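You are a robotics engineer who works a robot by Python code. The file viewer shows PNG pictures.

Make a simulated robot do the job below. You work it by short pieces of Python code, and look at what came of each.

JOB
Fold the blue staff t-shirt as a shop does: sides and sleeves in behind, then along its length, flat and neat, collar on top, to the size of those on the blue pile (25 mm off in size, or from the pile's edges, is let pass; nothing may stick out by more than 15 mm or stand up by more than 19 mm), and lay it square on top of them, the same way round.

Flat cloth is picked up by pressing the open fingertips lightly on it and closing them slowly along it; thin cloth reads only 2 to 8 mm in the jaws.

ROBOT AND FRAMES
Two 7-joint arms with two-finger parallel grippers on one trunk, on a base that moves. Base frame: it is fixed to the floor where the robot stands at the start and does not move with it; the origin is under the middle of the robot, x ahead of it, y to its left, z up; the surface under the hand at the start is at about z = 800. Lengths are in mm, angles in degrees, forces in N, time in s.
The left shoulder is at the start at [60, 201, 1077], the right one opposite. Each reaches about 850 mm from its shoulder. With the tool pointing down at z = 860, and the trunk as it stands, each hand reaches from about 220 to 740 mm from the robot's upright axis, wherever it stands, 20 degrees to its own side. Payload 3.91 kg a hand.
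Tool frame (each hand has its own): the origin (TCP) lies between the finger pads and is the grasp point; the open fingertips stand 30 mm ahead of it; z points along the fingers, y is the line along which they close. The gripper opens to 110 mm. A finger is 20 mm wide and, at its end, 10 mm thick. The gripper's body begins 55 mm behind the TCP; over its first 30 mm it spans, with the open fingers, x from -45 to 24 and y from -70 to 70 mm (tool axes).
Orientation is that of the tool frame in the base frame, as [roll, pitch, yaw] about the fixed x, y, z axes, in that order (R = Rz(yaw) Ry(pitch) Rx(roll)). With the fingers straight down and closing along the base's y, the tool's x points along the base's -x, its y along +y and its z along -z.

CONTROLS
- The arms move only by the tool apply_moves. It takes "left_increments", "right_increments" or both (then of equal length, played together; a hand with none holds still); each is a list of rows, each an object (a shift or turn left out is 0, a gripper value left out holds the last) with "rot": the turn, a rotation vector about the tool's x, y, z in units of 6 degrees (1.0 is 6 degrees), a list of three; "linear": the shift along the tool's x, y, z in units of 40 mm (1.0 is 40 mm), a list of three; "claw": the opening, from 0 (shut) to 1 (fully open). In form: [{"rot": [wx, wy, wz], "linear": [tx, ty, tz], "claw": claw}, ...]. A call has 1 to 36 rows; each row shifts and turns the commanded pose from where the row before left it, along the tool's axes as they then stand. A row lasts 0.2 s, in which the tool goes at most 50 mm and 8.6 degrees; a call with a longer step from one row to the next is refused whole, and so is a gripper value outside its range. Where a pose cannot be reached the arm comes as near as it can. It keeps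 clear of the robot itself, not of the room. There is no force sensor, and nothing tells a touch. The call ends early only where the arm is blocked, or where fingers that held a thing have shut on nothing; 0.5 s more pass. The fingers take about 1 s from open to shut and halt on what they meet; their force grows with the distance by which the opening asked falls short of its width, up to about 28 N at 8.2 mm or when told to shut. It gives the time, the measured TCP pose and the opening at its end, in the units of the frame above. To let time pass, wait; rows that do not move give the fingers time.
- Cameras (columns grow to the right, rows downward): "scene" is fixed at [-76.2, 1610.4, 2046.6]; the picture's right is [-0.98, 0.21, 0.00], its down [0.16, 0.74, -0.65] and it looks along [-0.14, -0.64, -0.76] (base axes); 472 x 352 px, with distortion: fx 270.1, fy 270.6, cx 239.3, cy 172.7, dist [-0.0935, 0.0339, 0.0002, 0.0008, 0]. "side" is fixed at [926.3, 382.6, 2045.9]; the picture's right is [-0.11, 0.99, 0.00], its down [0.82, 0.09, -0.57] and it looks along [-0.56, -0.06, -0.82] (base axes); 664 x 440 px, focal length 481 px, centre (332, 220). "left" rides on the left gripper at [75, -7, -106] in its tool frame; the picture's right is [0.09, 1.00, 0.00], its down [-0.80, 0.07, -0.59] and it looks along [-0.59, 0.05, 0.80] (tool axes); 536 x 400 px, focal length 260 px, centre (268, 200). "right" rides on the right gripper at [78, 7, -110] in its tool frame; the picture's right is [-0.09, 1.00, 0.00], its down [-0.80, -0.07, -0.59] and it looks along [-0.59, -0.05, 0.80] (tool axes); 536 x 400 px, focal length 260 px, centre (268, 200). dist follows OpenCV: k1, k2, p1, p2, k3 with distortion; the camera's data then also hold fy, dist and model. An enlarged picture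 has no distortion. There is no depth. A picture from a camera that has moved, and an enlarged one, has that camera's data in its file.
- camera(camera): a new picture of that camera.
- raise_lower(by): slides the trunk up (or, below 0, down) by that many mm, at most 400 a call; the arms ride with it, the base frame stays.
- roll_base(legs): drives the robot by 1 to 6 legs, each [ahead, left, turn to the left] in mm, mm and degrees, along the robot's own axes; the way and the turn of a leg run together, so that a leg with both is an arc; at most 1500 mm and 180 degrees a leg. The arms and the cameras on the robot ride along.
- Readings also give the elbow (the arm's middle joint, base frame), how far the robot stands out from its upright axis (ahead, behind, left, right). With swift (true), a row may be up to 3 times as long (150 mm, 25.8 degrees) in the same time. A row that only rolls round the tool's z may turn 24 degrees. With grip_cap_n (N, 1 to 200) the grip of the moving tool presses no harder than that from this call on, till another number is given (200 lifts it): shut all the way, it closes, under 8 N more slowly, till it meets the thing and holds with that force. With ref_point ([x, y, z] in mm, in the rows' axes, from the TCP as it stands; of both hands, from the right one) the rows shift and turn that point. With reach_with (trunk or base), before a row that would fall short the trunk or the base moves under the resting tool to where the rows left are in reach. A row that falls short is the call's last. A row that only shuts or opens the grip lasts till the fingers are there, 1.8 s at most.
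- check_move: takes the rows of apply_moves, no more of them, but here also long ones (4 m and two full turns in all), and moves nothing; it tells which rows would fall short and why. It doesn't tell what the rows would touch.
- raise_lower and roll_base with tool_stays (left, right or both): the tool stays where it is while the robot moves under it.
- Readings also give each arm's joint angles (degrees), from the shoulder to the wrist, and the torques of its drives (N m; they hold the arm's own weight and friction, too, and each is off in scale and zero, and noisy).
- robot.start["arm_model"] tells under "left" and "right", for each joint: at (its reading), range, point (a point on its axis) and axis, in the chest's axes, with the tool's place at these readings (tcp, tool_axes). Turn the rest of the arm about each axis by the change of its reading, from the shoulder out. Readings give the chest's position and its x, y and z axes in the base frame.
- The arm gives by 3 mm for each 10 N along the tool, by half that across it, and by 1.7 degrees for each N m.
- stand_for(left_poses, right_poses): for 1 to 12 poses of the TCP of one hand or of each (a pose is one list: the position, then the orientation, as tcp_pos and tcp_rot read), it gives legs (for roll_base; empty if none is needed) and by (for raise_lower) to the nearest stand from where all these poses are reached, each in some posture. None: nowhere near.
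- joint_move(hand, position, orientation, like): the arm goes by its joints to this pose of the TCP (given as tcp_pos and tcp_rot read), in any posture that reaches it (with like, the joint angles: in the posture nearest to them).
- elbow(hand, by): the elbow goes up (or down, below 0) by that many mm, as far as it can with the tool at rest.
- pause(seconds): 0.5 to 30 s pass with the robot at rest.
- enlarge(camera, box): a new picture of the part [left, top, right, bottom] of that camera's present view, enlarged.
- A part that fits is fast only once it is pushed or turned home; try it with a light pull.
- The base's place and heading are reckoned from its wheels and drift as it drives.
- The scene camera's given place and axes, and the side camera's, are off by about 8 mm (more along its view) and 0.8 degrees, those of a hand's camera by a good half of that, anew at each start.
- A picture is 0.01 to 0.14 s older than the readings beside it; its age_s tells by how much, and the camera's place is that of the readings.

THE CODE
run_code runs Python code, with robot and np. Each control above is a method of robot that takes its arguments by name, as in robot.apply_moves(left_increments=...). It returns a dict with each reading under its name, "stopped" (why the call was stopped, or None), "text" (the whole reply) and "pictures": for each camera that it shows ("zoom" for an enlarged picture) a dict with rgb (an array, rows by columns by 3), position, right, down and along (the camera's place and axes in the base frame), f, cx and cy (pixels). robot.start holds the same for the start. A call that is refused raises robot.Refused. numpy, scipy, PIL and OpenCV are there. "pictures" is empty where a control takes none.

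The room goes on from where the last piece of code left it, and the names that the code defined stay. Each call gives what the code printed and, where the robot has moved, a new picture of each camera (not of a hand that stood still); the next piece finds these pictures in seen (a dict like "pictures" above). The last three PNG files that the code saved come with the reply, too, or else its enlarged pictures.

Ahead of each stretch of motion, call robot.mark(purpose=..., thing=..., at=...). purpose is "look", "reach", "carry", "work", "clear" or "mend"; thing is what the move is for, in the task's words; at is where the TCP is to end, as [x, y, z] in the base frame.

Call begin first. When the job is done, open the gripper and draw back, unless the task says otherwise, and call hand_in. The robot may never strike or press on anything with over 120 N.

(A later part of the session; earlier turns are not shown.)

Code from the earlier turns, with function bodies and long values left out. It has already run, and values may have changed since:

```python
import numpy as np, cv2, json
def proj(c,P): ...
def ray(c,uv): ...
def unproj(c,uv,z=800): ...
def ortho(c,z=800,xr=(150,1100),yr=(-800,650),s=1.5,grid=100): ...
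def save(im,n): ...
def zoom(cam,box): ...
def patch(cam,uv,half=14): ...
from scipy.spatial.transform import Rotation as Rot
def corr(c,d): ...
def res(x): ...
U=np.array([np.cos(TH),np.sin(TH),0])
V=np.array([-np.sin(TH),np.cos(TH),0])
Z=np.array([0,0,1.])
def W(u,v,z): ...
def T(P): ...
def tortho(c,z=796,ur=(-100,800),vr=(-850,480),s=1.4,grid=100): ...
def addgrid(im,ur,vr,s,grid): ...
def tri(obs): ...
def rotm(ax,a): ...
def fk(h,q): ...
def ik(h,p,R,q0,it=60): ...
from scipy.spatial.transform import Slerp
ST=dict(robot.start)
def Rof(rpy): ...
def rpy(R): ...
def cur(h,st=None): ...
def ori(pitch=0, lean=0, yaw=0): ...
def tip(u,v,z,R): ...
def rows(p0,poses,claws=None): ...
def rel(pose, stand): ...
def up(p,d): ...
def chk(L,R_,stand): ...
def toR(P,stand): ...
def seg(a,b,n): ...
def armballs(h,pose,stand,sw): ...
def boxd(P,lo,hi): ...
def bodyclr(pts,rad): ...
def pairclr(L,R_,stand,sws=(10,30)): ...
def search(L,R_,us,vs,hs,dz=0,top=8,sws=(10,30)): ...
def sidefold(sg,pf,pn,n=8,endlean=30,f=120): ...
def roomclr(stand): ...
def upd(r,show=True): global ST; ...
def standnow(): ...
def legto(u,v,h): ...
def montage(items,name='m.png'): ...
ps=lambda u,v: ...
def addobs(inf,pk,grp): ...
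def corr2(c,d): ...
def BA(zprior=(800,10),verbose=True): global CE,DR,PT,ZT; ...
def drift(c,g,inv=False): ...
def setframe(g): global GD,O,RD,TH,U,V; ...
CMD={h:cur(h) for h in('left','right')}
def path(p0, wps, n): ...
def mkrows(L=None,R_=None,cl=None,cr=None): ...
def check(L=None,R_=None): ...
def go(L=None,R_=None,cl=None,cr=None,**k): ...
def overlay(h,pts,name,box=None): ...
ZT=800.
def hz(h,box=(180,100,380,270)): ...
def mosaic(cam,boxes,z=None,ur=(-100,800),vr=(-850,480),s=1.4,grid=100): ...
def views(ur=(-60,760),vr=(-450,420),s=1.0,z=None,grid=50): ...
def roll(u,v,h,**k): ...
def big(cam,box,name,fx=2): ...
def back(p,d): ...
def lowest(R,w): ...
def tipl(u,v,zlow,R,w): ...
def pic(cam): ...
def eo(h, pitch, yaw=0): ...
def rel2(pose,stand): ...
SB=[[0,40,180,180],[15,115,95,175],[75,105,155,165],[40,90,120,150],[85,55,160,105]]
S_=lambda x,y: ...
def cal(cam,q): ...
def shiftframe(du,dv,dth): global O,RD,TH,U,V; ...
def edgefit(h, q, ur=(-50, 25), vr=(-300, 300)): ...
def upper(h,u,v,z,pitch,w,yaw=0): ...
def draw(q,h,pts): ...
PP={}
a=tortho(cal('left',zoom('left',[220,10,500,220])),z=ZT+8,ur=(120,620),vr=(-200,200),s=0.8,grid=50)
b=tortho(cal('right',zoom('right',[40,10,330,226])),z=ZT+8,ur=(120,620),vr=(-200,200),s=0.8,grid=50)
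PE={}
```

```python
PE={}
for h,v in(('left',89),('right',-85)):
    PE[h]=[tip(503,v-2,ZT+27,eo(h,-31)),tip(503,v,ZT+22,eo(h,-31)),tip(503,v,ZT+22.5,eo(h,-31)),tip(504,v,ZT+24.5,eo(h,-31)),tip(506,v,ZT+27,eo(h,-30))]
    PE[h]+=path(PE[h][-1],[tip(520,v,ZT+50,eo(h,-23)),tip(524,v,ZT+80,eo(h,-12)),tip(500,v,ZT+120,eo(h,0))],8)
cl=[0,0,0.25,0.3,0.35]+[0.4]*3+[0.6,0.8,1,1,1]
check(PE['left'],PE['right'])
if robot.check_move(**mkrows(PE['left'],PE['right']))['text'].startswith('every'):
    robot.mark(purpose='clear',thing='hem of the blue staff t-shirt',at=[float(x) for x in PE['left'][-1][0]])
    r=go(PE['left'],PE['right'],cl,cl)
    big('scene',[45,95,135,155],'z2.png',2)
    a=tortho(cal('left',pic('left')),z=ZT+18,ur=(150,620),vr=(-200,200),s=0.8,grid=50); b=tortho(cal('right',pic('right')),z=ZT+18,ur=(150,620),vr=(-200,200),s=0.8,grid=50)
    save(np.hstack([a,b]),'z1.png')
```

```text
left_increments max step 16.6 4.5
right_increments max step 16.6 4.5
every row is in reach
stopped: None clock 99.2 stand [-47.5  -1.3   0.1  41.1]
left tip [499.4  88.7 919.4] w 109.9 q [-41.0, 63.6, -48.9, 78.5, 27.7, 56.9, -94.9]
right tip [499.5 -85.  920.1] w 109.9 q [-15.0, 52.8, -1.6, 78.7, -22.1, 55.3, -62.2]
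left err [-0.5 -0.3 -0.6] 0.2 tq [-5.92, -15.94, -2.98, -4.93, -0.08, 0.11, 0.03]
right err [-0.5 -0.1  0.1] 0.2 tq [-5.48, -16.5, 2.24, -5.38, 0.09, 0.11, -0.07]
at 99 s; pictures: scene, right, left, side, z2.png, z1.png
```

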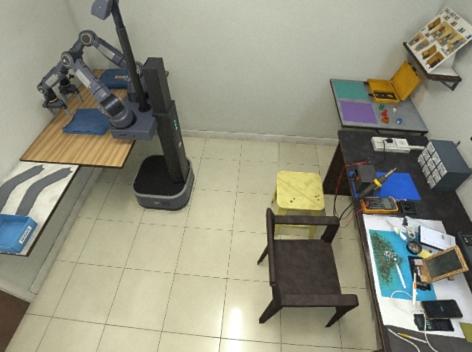

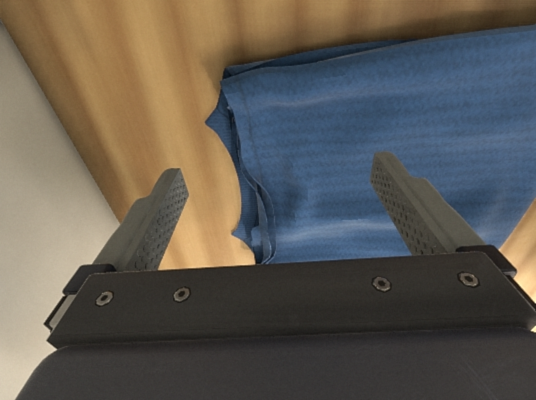

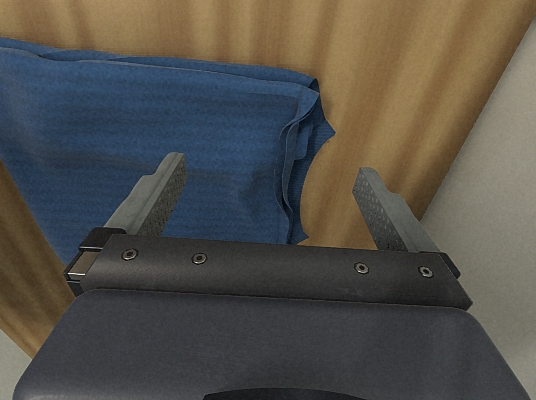

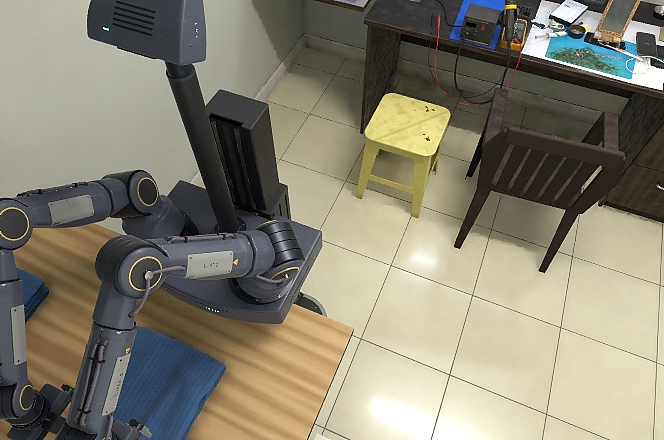

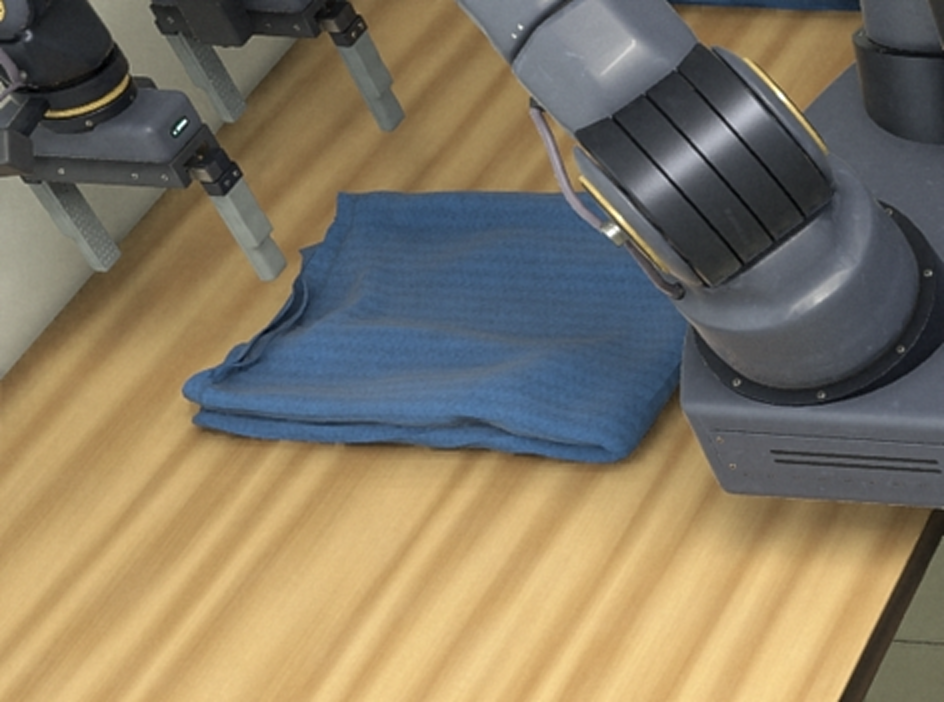

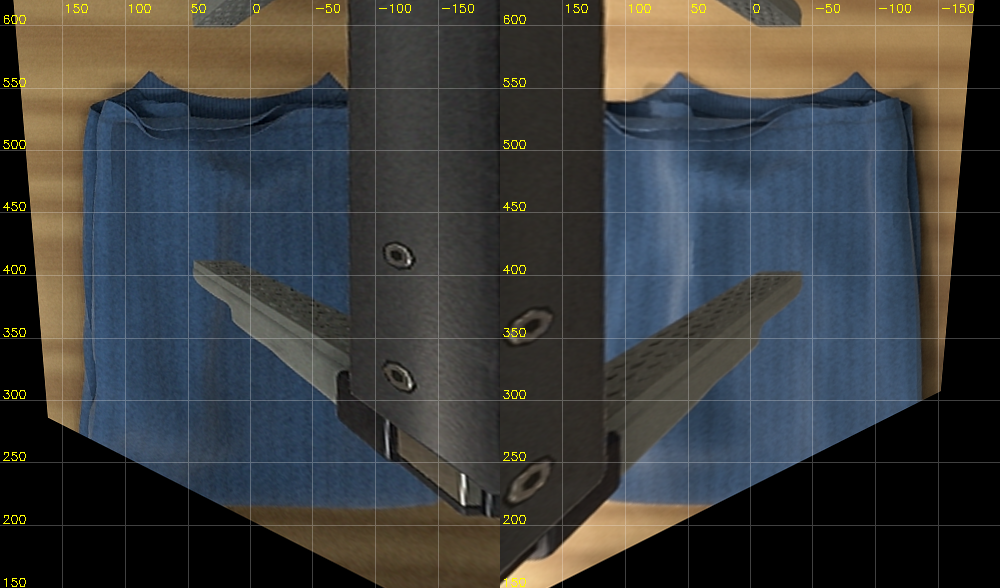

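```python
qa=zoom('left',[230,60,400,260]); qb=zoom('right',[170,60,340,270]); save(np.hstack([qa['rgb'],qb['rgb']]),'m.png'); big('scene',[52,112,102,140],'z1.png',2)
def spin(cu,cv,rad,z,a,far):
    # a: angle turned (CCW +); returns poses for the hand at the collar end and the hand at the fold end
    d=np.array([np.cos(np.radians(a)),np.sin(np.radians(a))])
    return tip(cu+rad*d[0],cv+rad*d[1],z[0],ori(0,0,a+180)),tip(cu-rad*d[0],cv-rad*d[1],z[1],ori(0,0,a))
CU,CV,RAD=376,-2,112
for far in('left','right'):
    sg=1 if far=='left' else -1
    A=[spin(CU,CV,RAD,(ZT+10,ZT+10),sg*a,far) for a in np.linspace(0,180,13)]
    Fp=[up(A[0][0],50)]+[a[0] for a in A]; Np=[up(A[0][1],50)]+[a[1] for a in A]
    L,R_=(Fp,Np) if far=='left' else (Np,Fp)
    print(far,robot.check_move(**mkrows(L,R_))['text'].split('\nat ')[0],[round(pairclr(a,b,standnow(),(-10,10,30))) for a,b in zip(L,R_)])
```

```text
left every row is in reach [40, 17, 23, 42, 60, 60, 60, 60, 60, 60, 60, 42, 23, 17]
right every row is in reach [40, 17, 23, 42, 60, 60, 60, 60, 60, 60, 60, 42, 23, 17]
at 99 s; pictures: scene, side, m.png, z1.png
```

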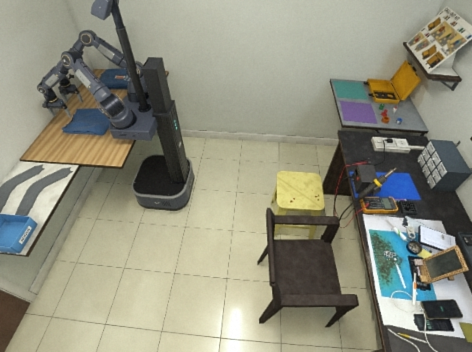

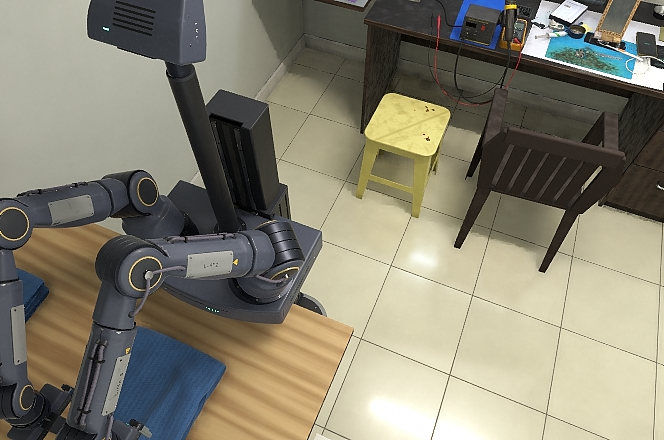

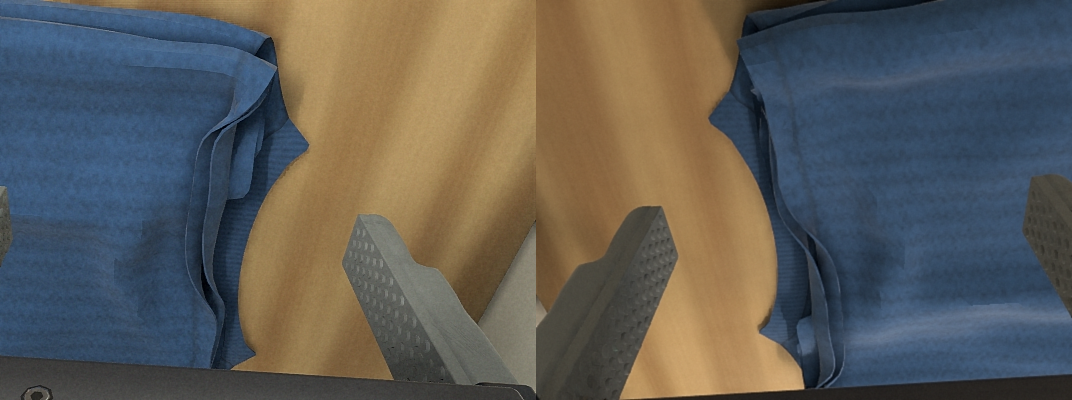

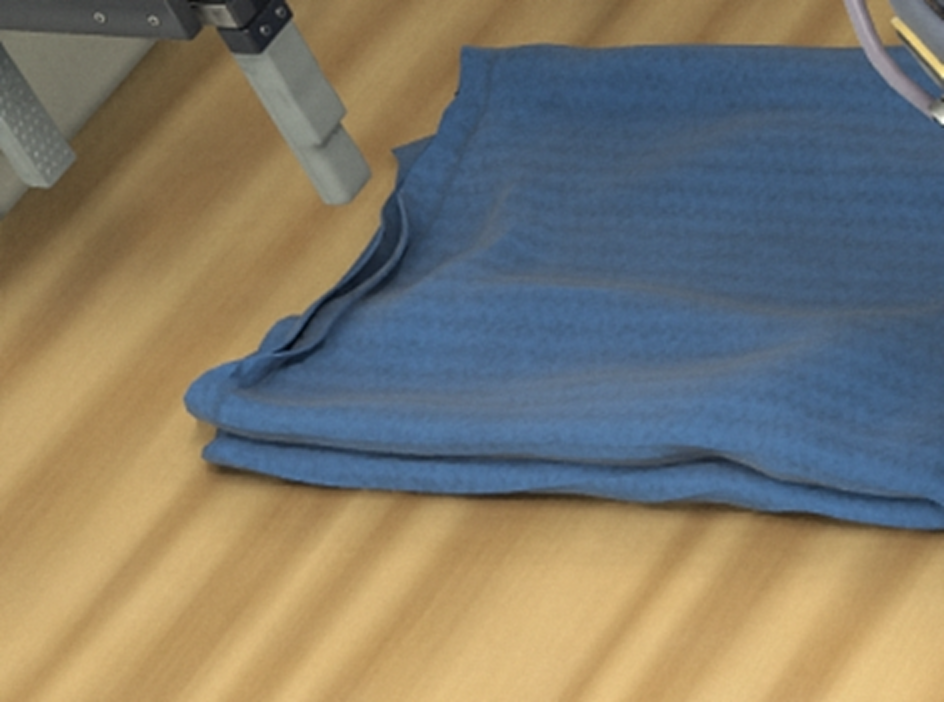

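```python
qs_=cal('scene',zoom('scene',[52,112,102,140])); ca=cal('left',qa); cb=cal('right',qb)
poly=np.array([(400,190),(408,225),(395,262),(365,295),(330,330),(300,358),(270,362),(245,388)])/2
pp=np.vstack([seg(a,b,20) for a,b in zip(poly[:-1],poly[1:])])
for p in[(222,318),(200,290),(187,255),(190,200),(198,150),(215,122),(243,102)]:
    zs=np.arange(803,850,0.5); d=[np.linalg.norm(pp-proj(qs_,unproj(ca,p,z_)),axis=1).min() for z_ in zs]; i=np.argmin(d); print(T(unproj(ca,p,zs[i])).round(),round(d[i],1))
for o in([(ca,(277,68)),(qs_,(187/2,400/2))],[(ca,(272,39)),(qs_,(205/2,452/2))],[(cb,(739-536,48)),(qs_,(462/2,47/2))],[(ca,(309,147)),(cb,(759-536,331))],[(ca,(257,355)),(cb,(708-536,119)),(qs_,(393/2,149/2))]):
    P,e=tri(o); print(T(P).round(1),e)
```

```text
[537. -40. 810.] 0.3
[520. -15. 816.] 0.2
[510.  13. 820.] 0.2
[508.  50. 825.] 0.2
[508.  78. 828.] 0.5
[514.  94. 834.] 0.1
[527. 101. 824.] 5.0
[535.8 117.6 833.6] [array([-4.2,  3.8]), array([-2.5,  1.3])]
[535.4 125.  813.1] [array([-3.6,  3.2]), array([-2.2,  1.1])]
[ 539.6 -118.3  831.7] [array([-0.2,  0.2]), array([0.4, 0. ])]
[568.2  73.4 799.8] [array([-1.1, -0.2]), array([-0.8,  0.2])]
[567.2 -80.2 802.5] [array([-1.3,  2.6]), array([ 0.3, -0.7]), array([-1.2,  2.2])]
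at 99 s; pictures: 297_zoom.png
```

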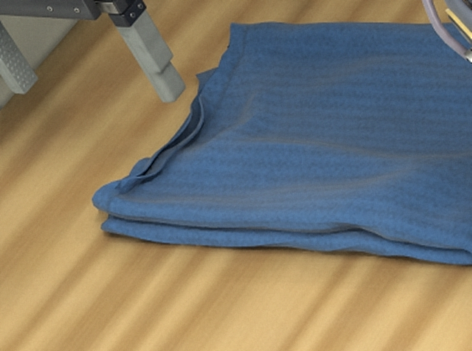

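```python
Rs=ori(0,6.5,0); Rs=rotm(U,np.radians(7))@ori(0,0,180)
a0=tip(480,45,ZT+45,Rs); a1=tip(486,45,ZT+16,Rs); a2=tip(546,45,ZT+15.5,Rs)
F0,N0=spin(CU,CV,RAD,(ZT+9,ZT+9),0,'left')
print('finger heights',[T(a1[0]+a1[1]@[0,s_*30,30]).round(1) for s_ in(1,-1)])
L=path(CMD['left'],[tip(486,70,ZT+85,ori(0,0,-145)),a0,a1],14)+path(a1,[a2],6)+path(a2,[tip(548,40,ZT+45,Rs),tip(515,15,ZT+58,ori(0,0,180)),up(F0,36)],8)
R_=path(CMD['right'],[tip(360,-80,ZT+115,ori(0,0,45)),up(N0,50)],16); R_+=path(R_[-1],[up(N0,36)],4); R_+=[R_[-1]]*8
cl=[0.8,0.6]+[0.45]*20+[0.7,1,1,1,1,1]
check(L,R_)
if robot.check_move(**mkrows(L,R_))['text'].startswith('every'):
    robot.mark(purpose='work',thing='stroke the hem of the blue staff t-shirt flat',at=[float(x) for x in a2[0]])
    r=go(L,R_,cl,1.0); big('scene',[45,95,135,155],'z2.png',2)
```

```text
finger heights [array([486. ,  15.2, 812.3]), array([486. ,  74.8, 819.7])]
left_increments max step 25.5 8.4
right_increments max step 19.7 6.9
every row is in reach
stopped: None clock 105.7 stand [-47.5  -1.3   0.1  40.4]
left tip [488.3  -2.5 844.8] w 109.6 q [-33.3, 68.6, -22.0, 73.6, 2.9, 47.4, -158.9]
right tip [264.1  -2.3 845.5] w 109.9 q [-53.5, 55.0, -21.9, 120.5, 6.8, 19.4, 32.0]
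left err [ 0.3 -0.4 -0.2] 0.1 tq [-6.19, -17.74, -0.51, -4.98, -0.01, 0.07, -0.02]
right err [ 0.1 -0.4  0.5] 0.2 tq [-3.29, -11.85, -0.17, -2.15, 0.0, 0.03, -0.03]
at 106 s; pictures: scene, right, left, side, z2.png
```

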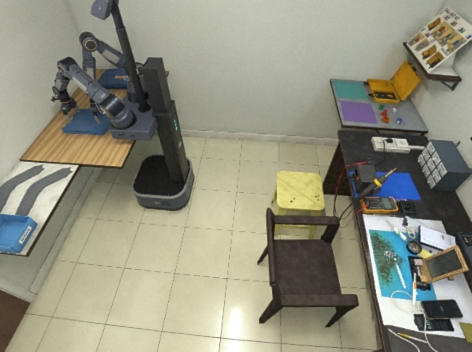

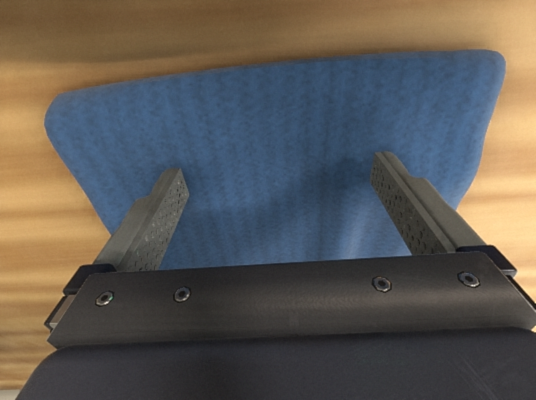

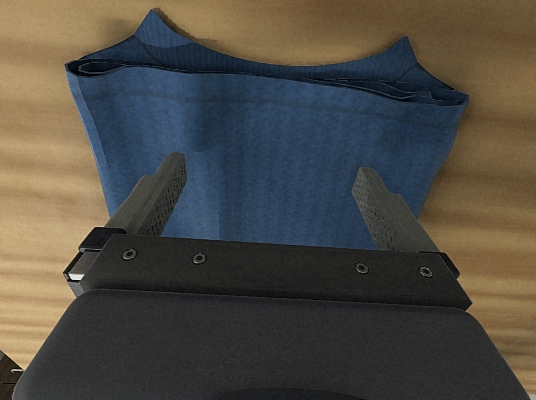

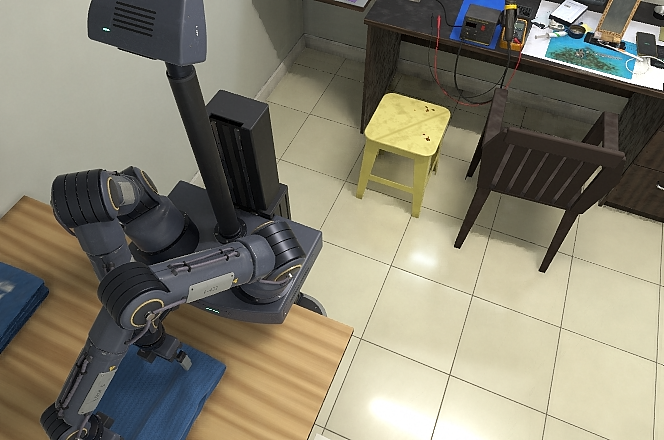

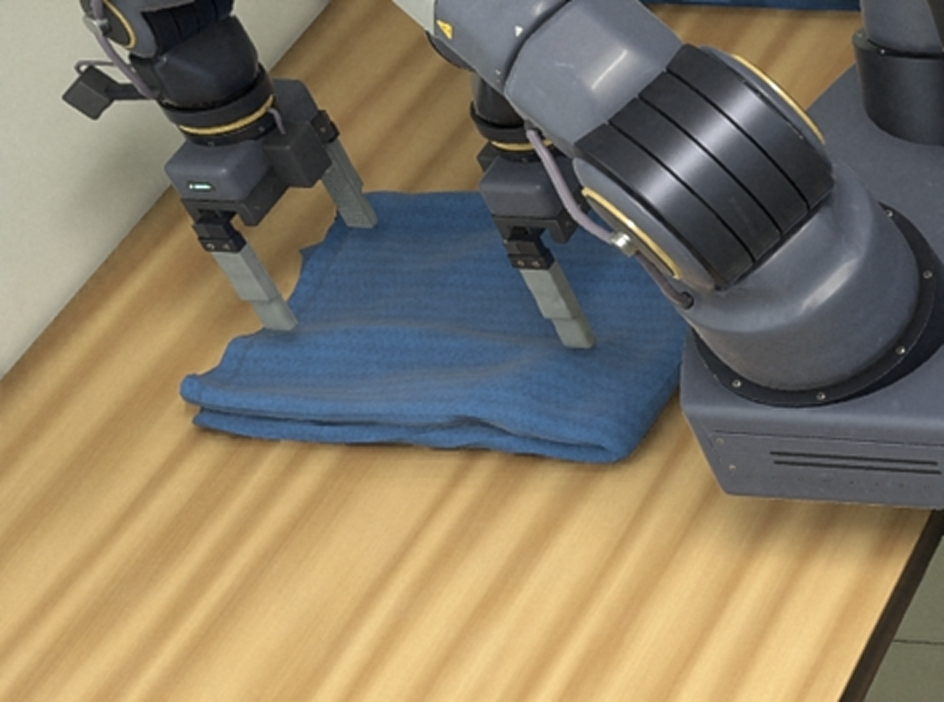

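```python
ZS=(ZT+7.5,ZT+7)
F0,N0=spin(CU,CV,RAD,ZS,0,'left')
robot.mark(purpose='reach',thing='folded blue staff t-shirt',at=[float(x) for x in F0[0]])
r=go(path(CMD['left'],[F0],5),path(CMD['right'],[N0],5)); big('scene',[45,95,135,155],'z2.png',2)
```

```text
stopped: None clock 107.2 stand [-47.5  -1.3   0.1  40.5]
left tip [489.   -2.4 810.6] w 109.6 q [-30.7, 72.3, -19.6, 72.4, 0.2, 44.3, -157.3]
right tip [263.6  -2.  809.6] w 109.9 q [-50.4, 61.2, -19.7, 119.3, 7.5, 13.7, 31.4]
left err [ 0.9 -0.4  3.1] 0.1 tq [-5.39, -15.88, -0.17, -3.88, -0.03, -0.08, 0.01]
right err [-0.5 -0.2  2.6] 0.3 tq [-2.58, -10.32, 0.21, -1.41, 0.0, 0.0, -0.08]
at 107 s; pictures: scene, right, left, side, z2.png
```

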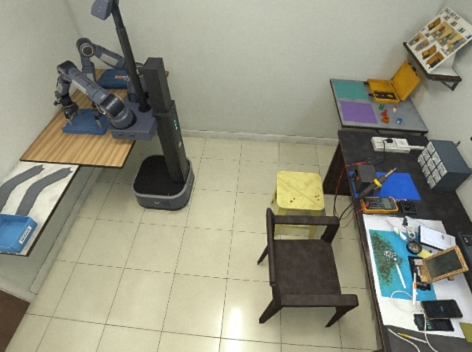

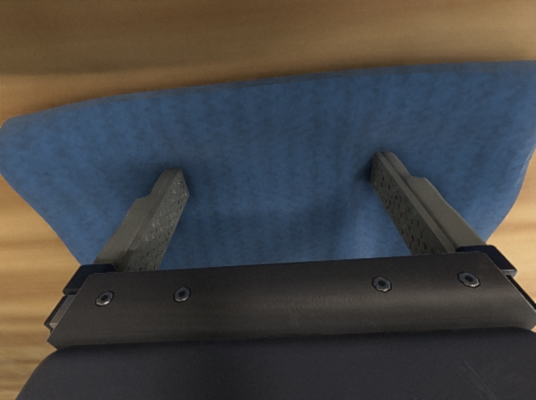

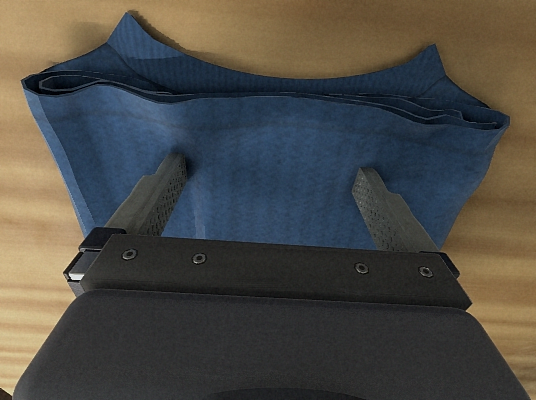

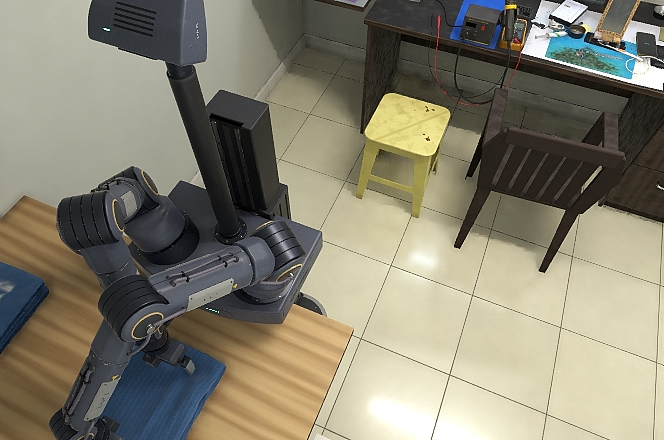

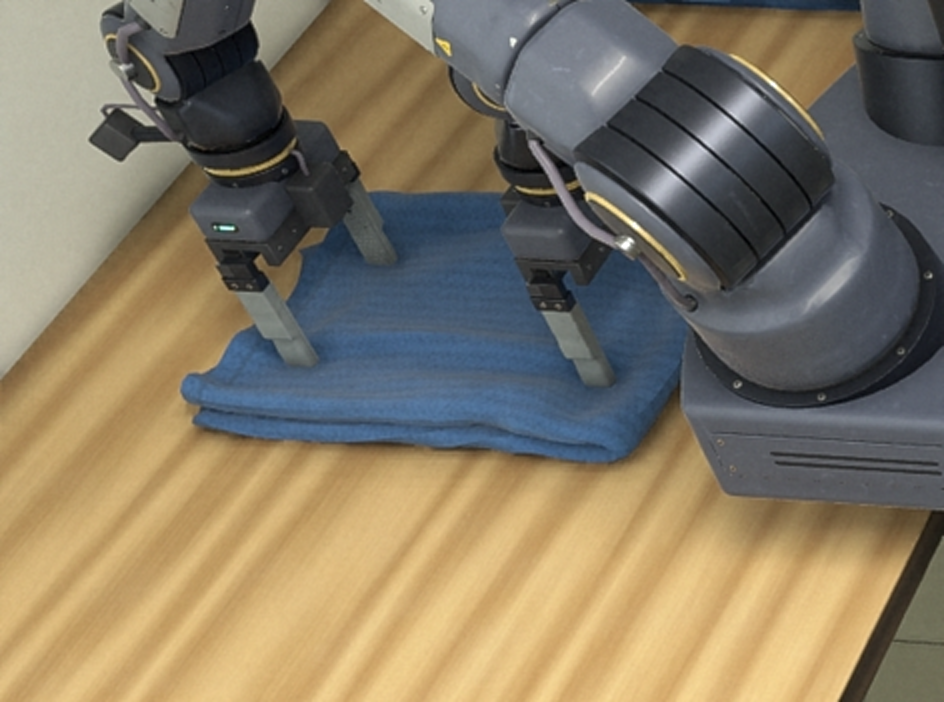

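```python
ZS=(ZT+8,ZT+7.3)
def spinrows(a0,a1,n):
    t=np.arange(1,n+1)/n; t=0.75*t+0.25*(0.5-0.5*np.cos(np.pi*t))
    A=[spin(CU,CV,RAD,ZS,a0+(a1-a0)*x,'left') for x in t]; return [a[0] for a in A],[a[1] for a in A]
L,R_=spinrows(0,60,11); L2,R2=spinrows(60,180,22)
check(L+L2,R_+R2)
if robot.check_move(**mkrows(L+L2,R_+R2))['text'].startswith('every'):
    robot.mark(purpose='work',thing='turn the folded blue staff t-shirt round on the table',at=[float(x) for x in L2[-1][0]])
    r=go(L,R_); big('scene',[45,95,135,155],'z2.png',2)
```

```text
left_increments max step 12.2 6.2
right_increments max step 12.2 6.2
every row is in reach
stopped: None clock 111.6 stand [-47.5  -1.3   0.1  40.7]
left tip [433.3  94.4 810.2] w 109.6 q [-32.7, 64.4, -31.8, 94.7, 17.7, 31.5, -119.7]
right tip [319.4 -98.6 809.2] w 109.9 q [-25.1, 53.7, -14.1, 118.3, -28.2, 16.4, -15.9]
left err [ 1.1 -0.6  2.2] 0.4 tq [-5.59, -13.94, -1.43, -1.89, 0.03, 0.21, 0.07]
right err [-0.5  0.3  1.9] 0.4 tq [-3.45, -10.74, 0.07, -1.76, -0.22, -0.03, -0.14]
at 112 s; pictures: scene, right, left, side, z2.png
```

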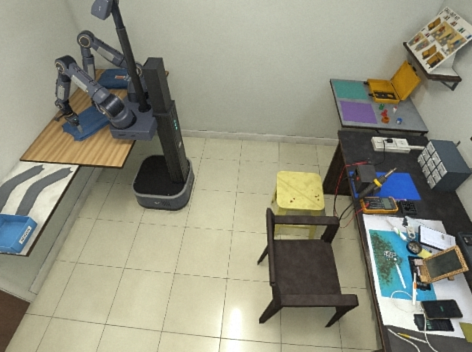

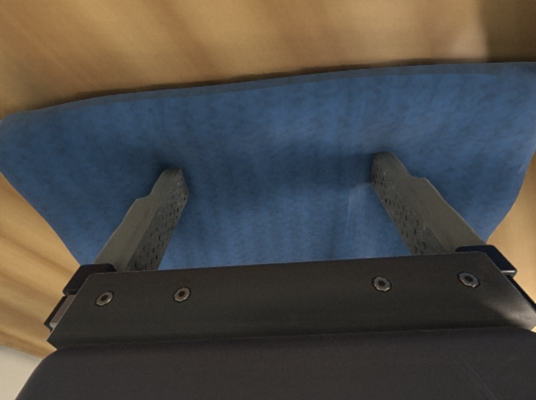

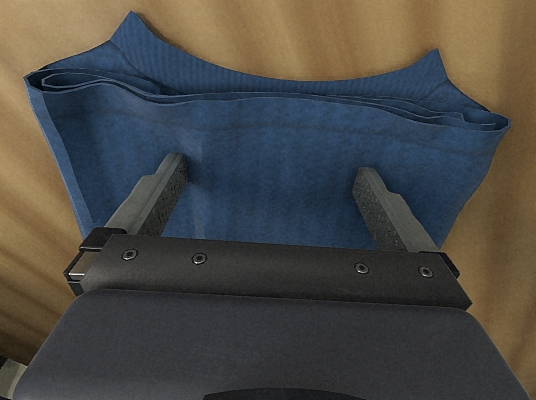

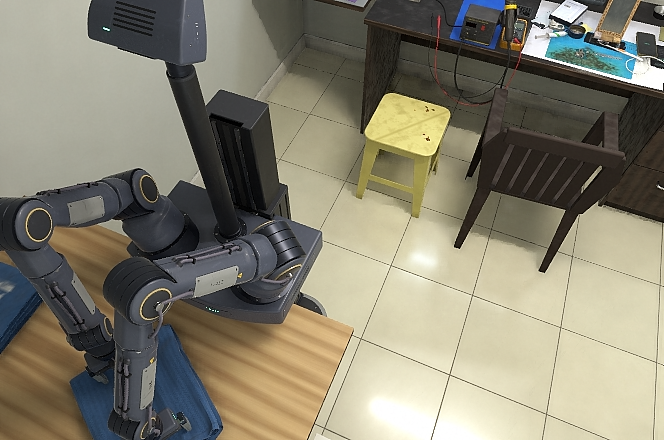

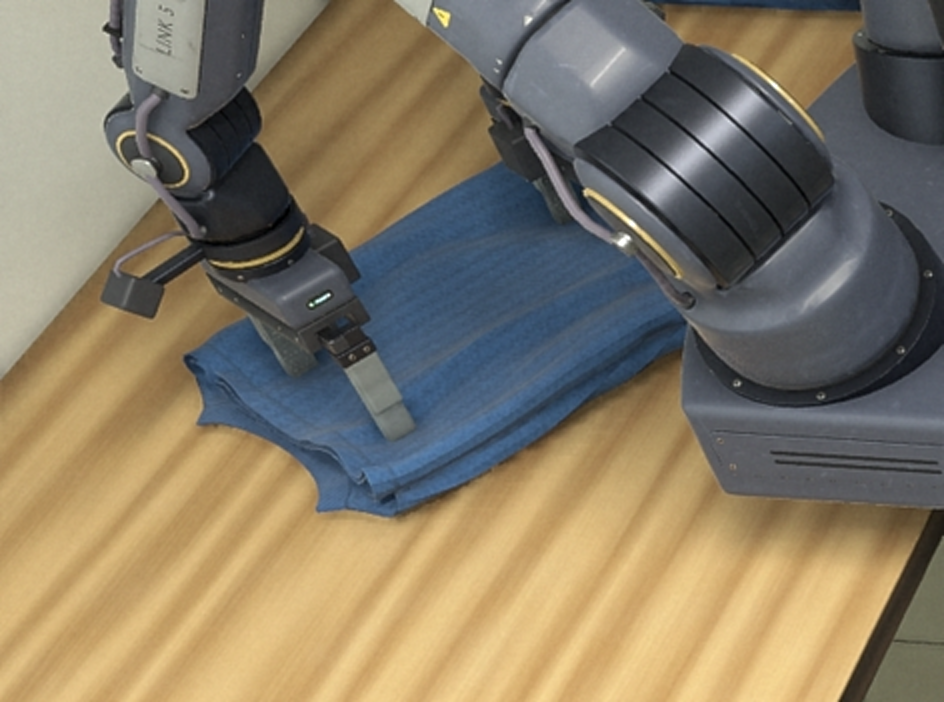

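```python
r=go(L2,R2)
cl_=cal('left',pic('left')); cr_=cal('right',pic('right'))
a=tortho(cl_,z=ZT+10,ur=(140,400),vr=(-180,180),s=0.7,grid=50); b=tortho(cr_,z=ZT+12,ur=(360,620),vr=(-180,180),s=0.7,grid=50)
save(np.hstack([a,b]),'z1.png'); big('scene',[45,95,135,155],'z2.png',2)
```

```text
stopped: None clock 116.5 stand [-47.5  -1.3   0.1  41.2]
left tip [264.9  -1.7 809.9] w 109.3 q [-71.1, 73.1, -42.9, 118.4, 66.7, 30.1, -18.3]
right tip [487.6  -3.1 809.6] w 109.9 q [-6.2, 72.4, 21.6, 73.4, -52.3, 54.8, -127.1]
left err [0.9 0.2 1.9] 0.3 tq [-3.57, -11.98, -1.77, -1.97, 0.25, 0.18, 0.0]
right err [-0.5 -1.   2.3] 0.3 tq [-6.21, -15.1, 3.63, -2.7, 0.02, -0.42, -0.04]
at 117 s; pictures: scene, right, left, side, z1.png, z2.png
```

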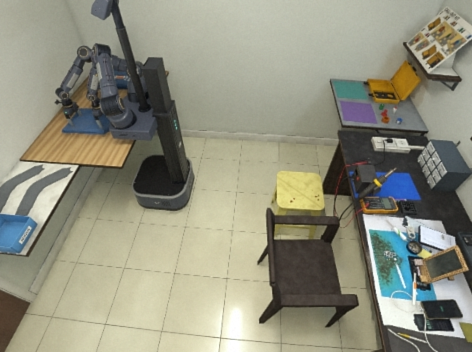

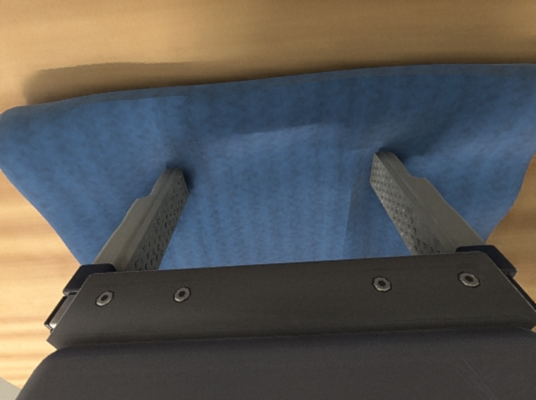

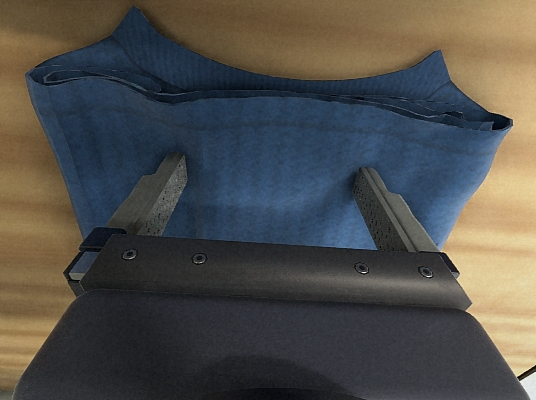

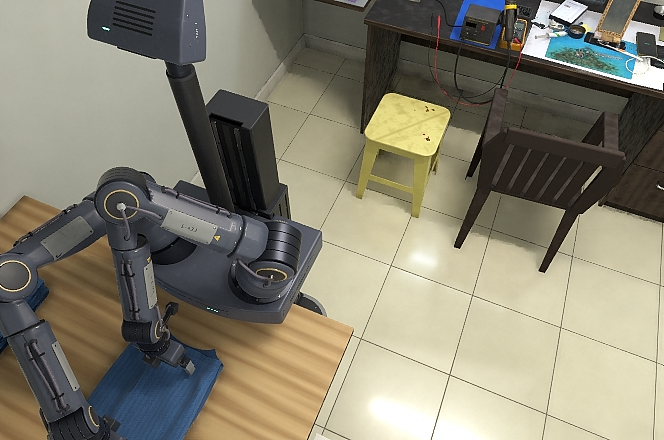

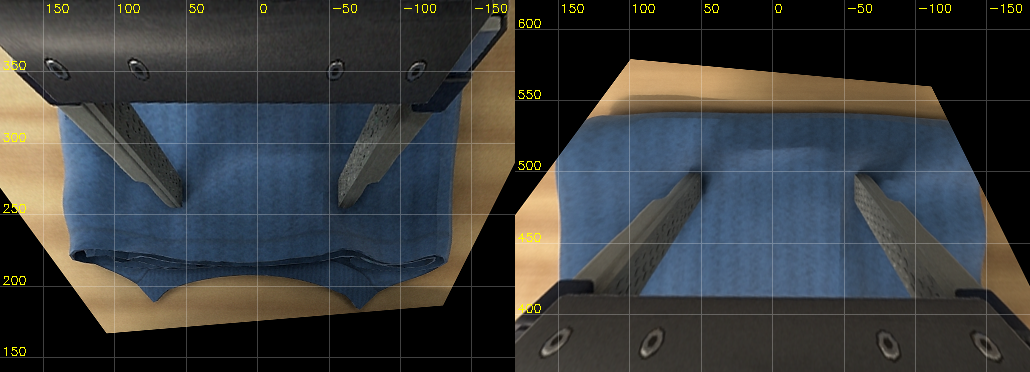

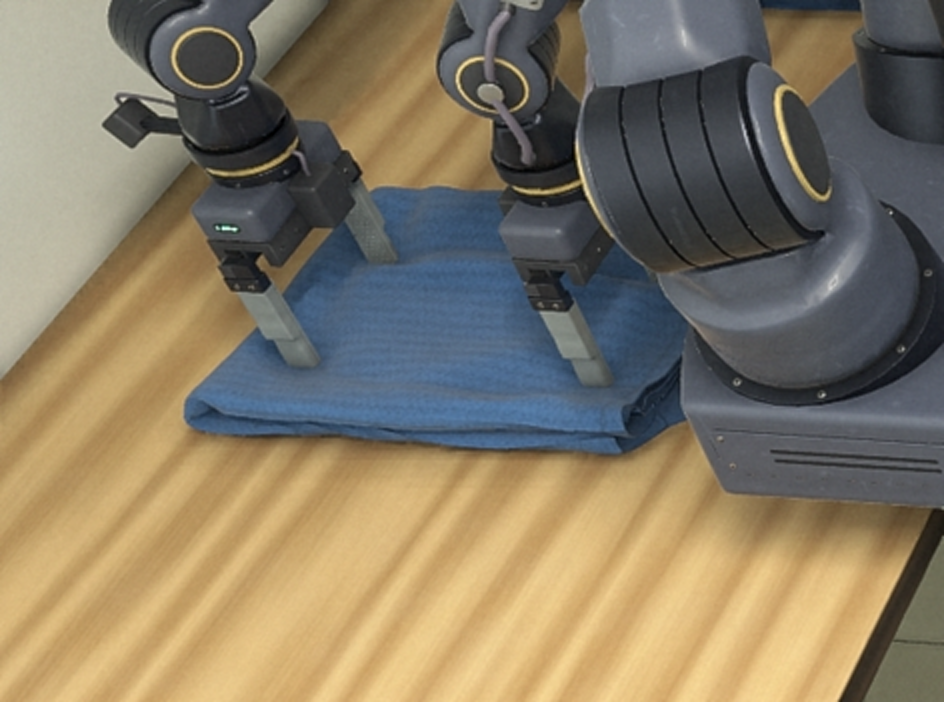

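```python
s0=standnow()
robot.mark(purpose='work',thing='slide the collar end of the blue staff t-shirt over the table edge',at=[float(x) for x in W(12,-2,ZT+40)])
r=roll(s0[0]-250,s0[1],s0[2])
cl_=cal('left',pic('left'))
save(tortho(cl_,z=ZT,ur=(-110,150),vr=(-200,200),s=0.5,grid=50),'z1.png'); big('scene',[85,100,165,155],'z2.png',2)
e=edgefit('left',pic('left')); print(e.round(1).tolist())
```

```text
stopped: None clock 124.6 stand [-301.2   -2.2    0.5   41.1]
left tip [ 17.2  -2.1 809.8] w 109.6 q [-71.1, 73.0, -42.8, 118.3, 66.9, 30.0, -18.2]
right tip [ 2.396e+02 -7.000e-01  8.094e+02] w 109.9 q [-6.2, 72.5, 21.7, 73.2, -52.3, 54.9, -127.4]
[[187.5, 19.5], [177.5, 7.2], [167.5, -6.5], [157.5, -16.5], [147.5, -16.5], [137.5, -45.8], [127.5, -37.2], [117.5, -37.2], [-152.5, -13.8], [-162.5, -10.2], [-172.5, 9.2]]
at 125 s; pictures: scene, right, left, side, z1.png, z2.png
```

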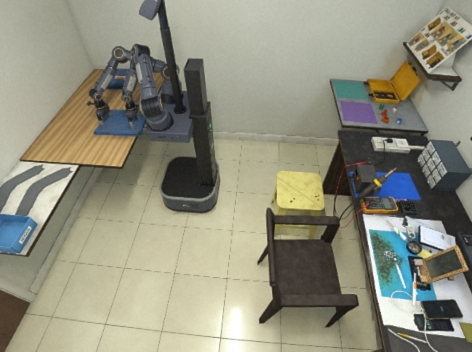

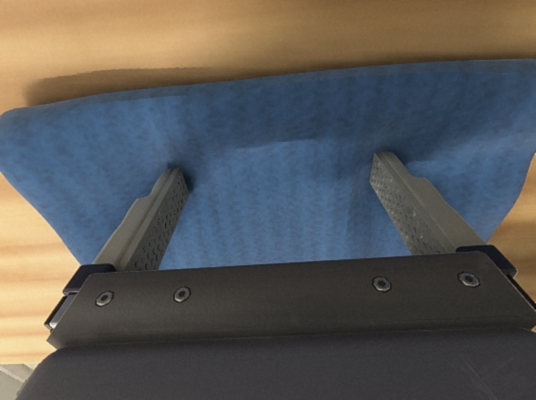

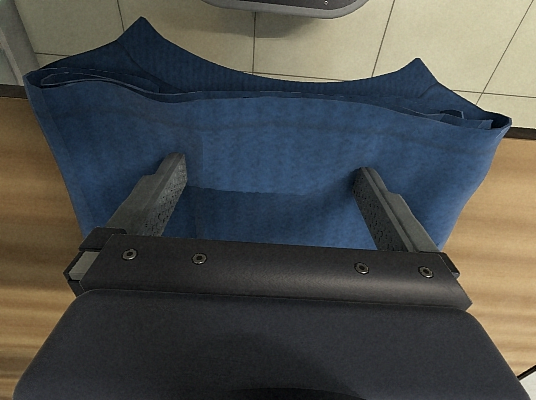

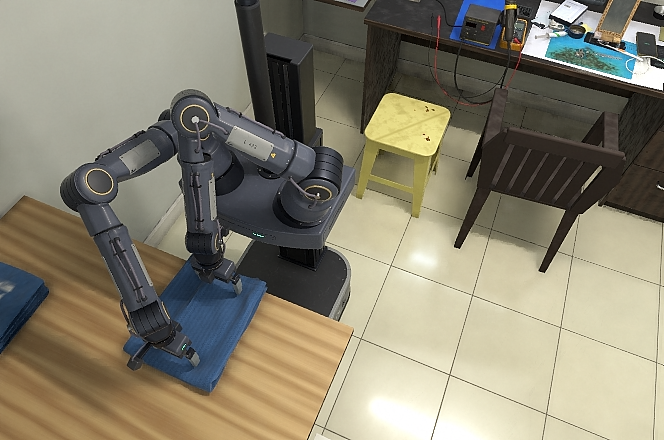

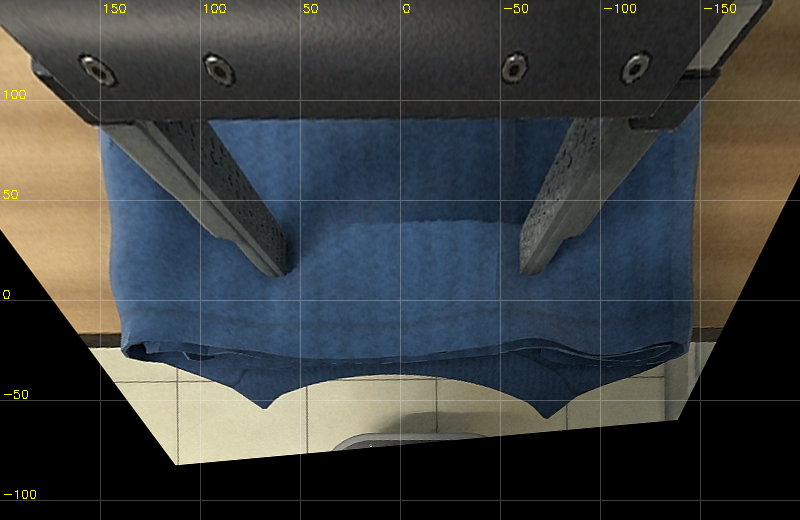

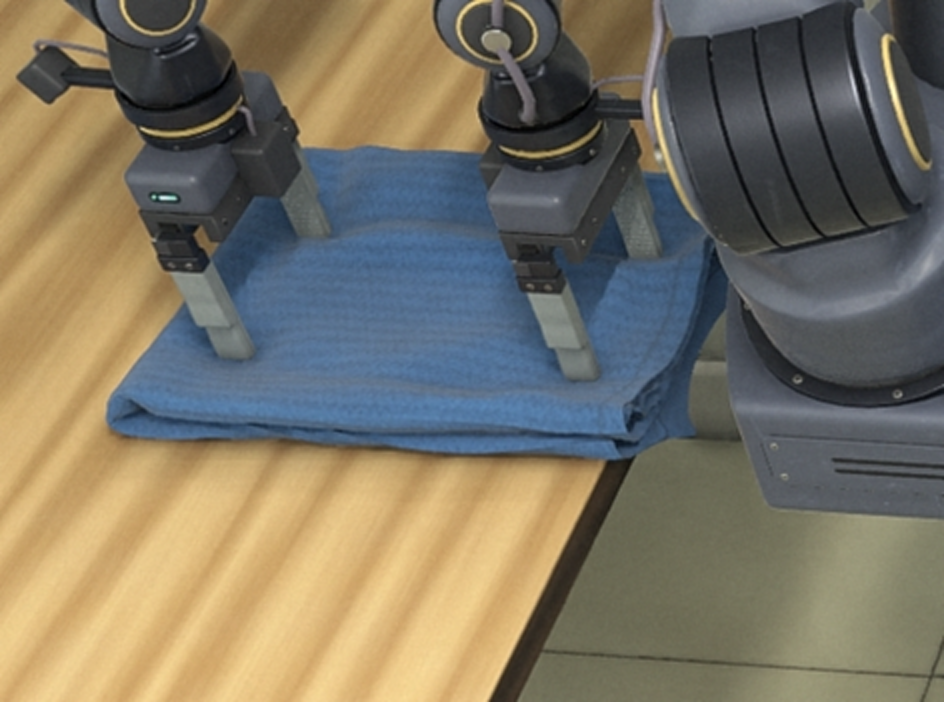

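```python
shiftframe(-3.2,0,0.2)
LEAN=-15
def eo2(pitch,yaw=0): return rotm(Z,np.radians(yaw))@rotm(V,np.radians(-pitch))@rotm(U,np.radians(LEAN))@ori(0,0,-90)
HW=104; PCV=-573
def simik(h,poses,stands,q0):
    q=np.array(q0,float); out=[]
    for p,st in zip(poses,stands):
        pp,Rr=toR(p[0],np.array(st,float)); q,e=ik(h,pp,Rr@p[1],q)
        pts=fk(h,q)[2]; wv=lambda x:T(Rr.T@x+W(st[0],st[1],1076+st[3]))
        out.append((q.round(),round(e,1),wv(pts[3]).round(),wv(pts[5]).round()))
    return out
sA=standnow(); sB=[-530,20,0,40]; sC=[-10,-315,-7,40]
SEQ={}
for h,s_ in(('left',1),('right',-1)):
    p0=CMD[h]; v=s_*HW
    SEQ[h]=[(up(p0,90),sA)]
    a=rel2(tip(-70,v,ZT+90,eo2(20)),sB); 
    if h=='right': SEQ[h]+=[((W(230,-80,ZT+140),ori(0,0,90)),sA),((W(200,-120,ZT+140),ori(0,0,0)),sA)]
    else: SEQ[h]+=[((W(60,60,ZT+140),ori(0,0,-30)),sA),((W(120,90,ZT+140),ori(0,0,-60)),sA)]
    SEQ[h]+=[(tip(-70,v,ZT+90,eo2(20)),sB),(tip(-70,v,ZT+40,eo2(45)),sB),(tip(-19,v,ZT+5,eo2(65)),sB),(tip(0,v,ZT+200,eo2(30)),sB),(tip(20,v,ZT+370,eo2(8)),sB),
      (tip(200,PCV+v,ZT+370,eo2(5)),sC),(tip(350,PCV+v,ZT+210,eo2(-10)),sC),(tip(525,PCV+v,ZT+60,eo2(-26)),sC)]
def fine(seq,n=6):
    P=[seq[0][0]];S=[seq[0][1]]
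    for (a,sa_),(b,sb_) in zip(seq[:-1],seq[1:]):
        a2=rel2(a,sa_); b2=rel2(b,sb_); sl=Slerp([0,1],Rot.from_matrix([a2[1],b2[1]]))
    return
L=[rel2(p,s) for p,s in SEQ['left']]; R_=[rel2(p,s) for p,s in SEQ['right']]
print(robot.check_move(**mkrows(L,R_))['text'].split('\nat ')[0])
for h in('left','right'):
    print(h)
    for o in simik(h,[p for p,s in SEQ[h]],[s for p,s in SEQ[h]],ST[h+'_joint angles']): print(*o)
```

```text
every row is in reach
left
[-82.  64. -56. 119.  53.  44.  -7.] 0.2 [-195.  -30. 1360.] [  19.   -3. 1135.]
[-68.  56. -55. 119.  41.  40. -41.] 0.2 [-136.   23. 1385.] [  60.   60. 1145.]
[-54.  54. -50. 109.  29.  41. -67.] 0.0 [ -81.   63. 1382.] [ 120.   90. 1145.]
[ -20.   41.  -13.  119.   27.    3. -112.] 0.0 [-264.  240. 1383.] [-148.  165. 1103.]
[   5.   58.    9.  130.    6.  -52. -113.] 0.0 [-185.  307. 1274.] [-231.  165. 1001.]
[  10.   77.    5.  119.  -12.  -76. -114.] 0.1 [-148.  301. 1171.] [-225.  165.  901.]
[ -40.   34.  -35.  110.   37.   15. -119.] 0.1 [-327.  204. 1421.] [-114.  165. 1197.]
[-47.  40. -54.  67.  27.  79. -94.] 0.0 [-323.  162. 1414.] [ -12.  165. 1395.]
[-114.   31.  -63.  101.   20.   66.  -39.] 0.2 [  -3. -160. 1443.] [ 180. -408. 1396.]
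[-67.  51. -44.  94.  39.  61. -72.] 0.0 [ 155. -287. 1400.] [ 389. -408. 1234.]
[-27.  89. -36.  33.  43.  88. -69.] 0.0 [ 354. -300. 1175.] [ 624. -408. 1064.]
right
[  -7.   64.   26.   74.  -48.   64. -130.] 0.1 [  62. -216. 1272.] [ 2.420e+02 -1.000e+00  1.134e+03]
[ -9.  52.   9.  84. -33.  55. -53.] 0.0 [  26. -232. 1326.] [ 230.  -80. 1145.]
[-20.  47. -13.  93. -15.  45.  22.] 0.0 [  -7. -202. 1364.] [ 200. -120. 1145.]
[-61.  62. -51. 114.  13.  16. 107.] 0.0 [-326.   10. 1354.] [-148.  -43. 1103.]
[-66.  83. -46. 125.  27. -24. 120.] 0.1 [-336.   92. 1261.] [-231.  -43. 1001.]
[-66. 106. -45. 114.  47. -39. 126.] 0.1 [-341.  130. 1133.] [-225.  -43.  901.]
[-66.  55. -62. 106.   7.  24. 108.] 0.1 [-360.   -8. 1384.] [-114.  -43. 1197.]
[-54.  49. -60.  63.   5.  83.  96.] 0.1 [-323.  -65. 1397.] [ -12.  -43. 1395.]
[-121.   37. -145.  118.   -7.   71.   58.] 1.6 [ -74. -438. 1429.] [ 181. -615. 1396.]
[-44.  35. -61. 105.  -8.  57.  75.] 0.0 [ 166. -509. 1423.] [ 389. -616. 1234.]
[-10.  80. -44.  40.   3.  87.  74.] 0.0 [ 353. -530. 1191.] [ 624. -616. 1064.]
at 125 s; pictures: scene, side
```

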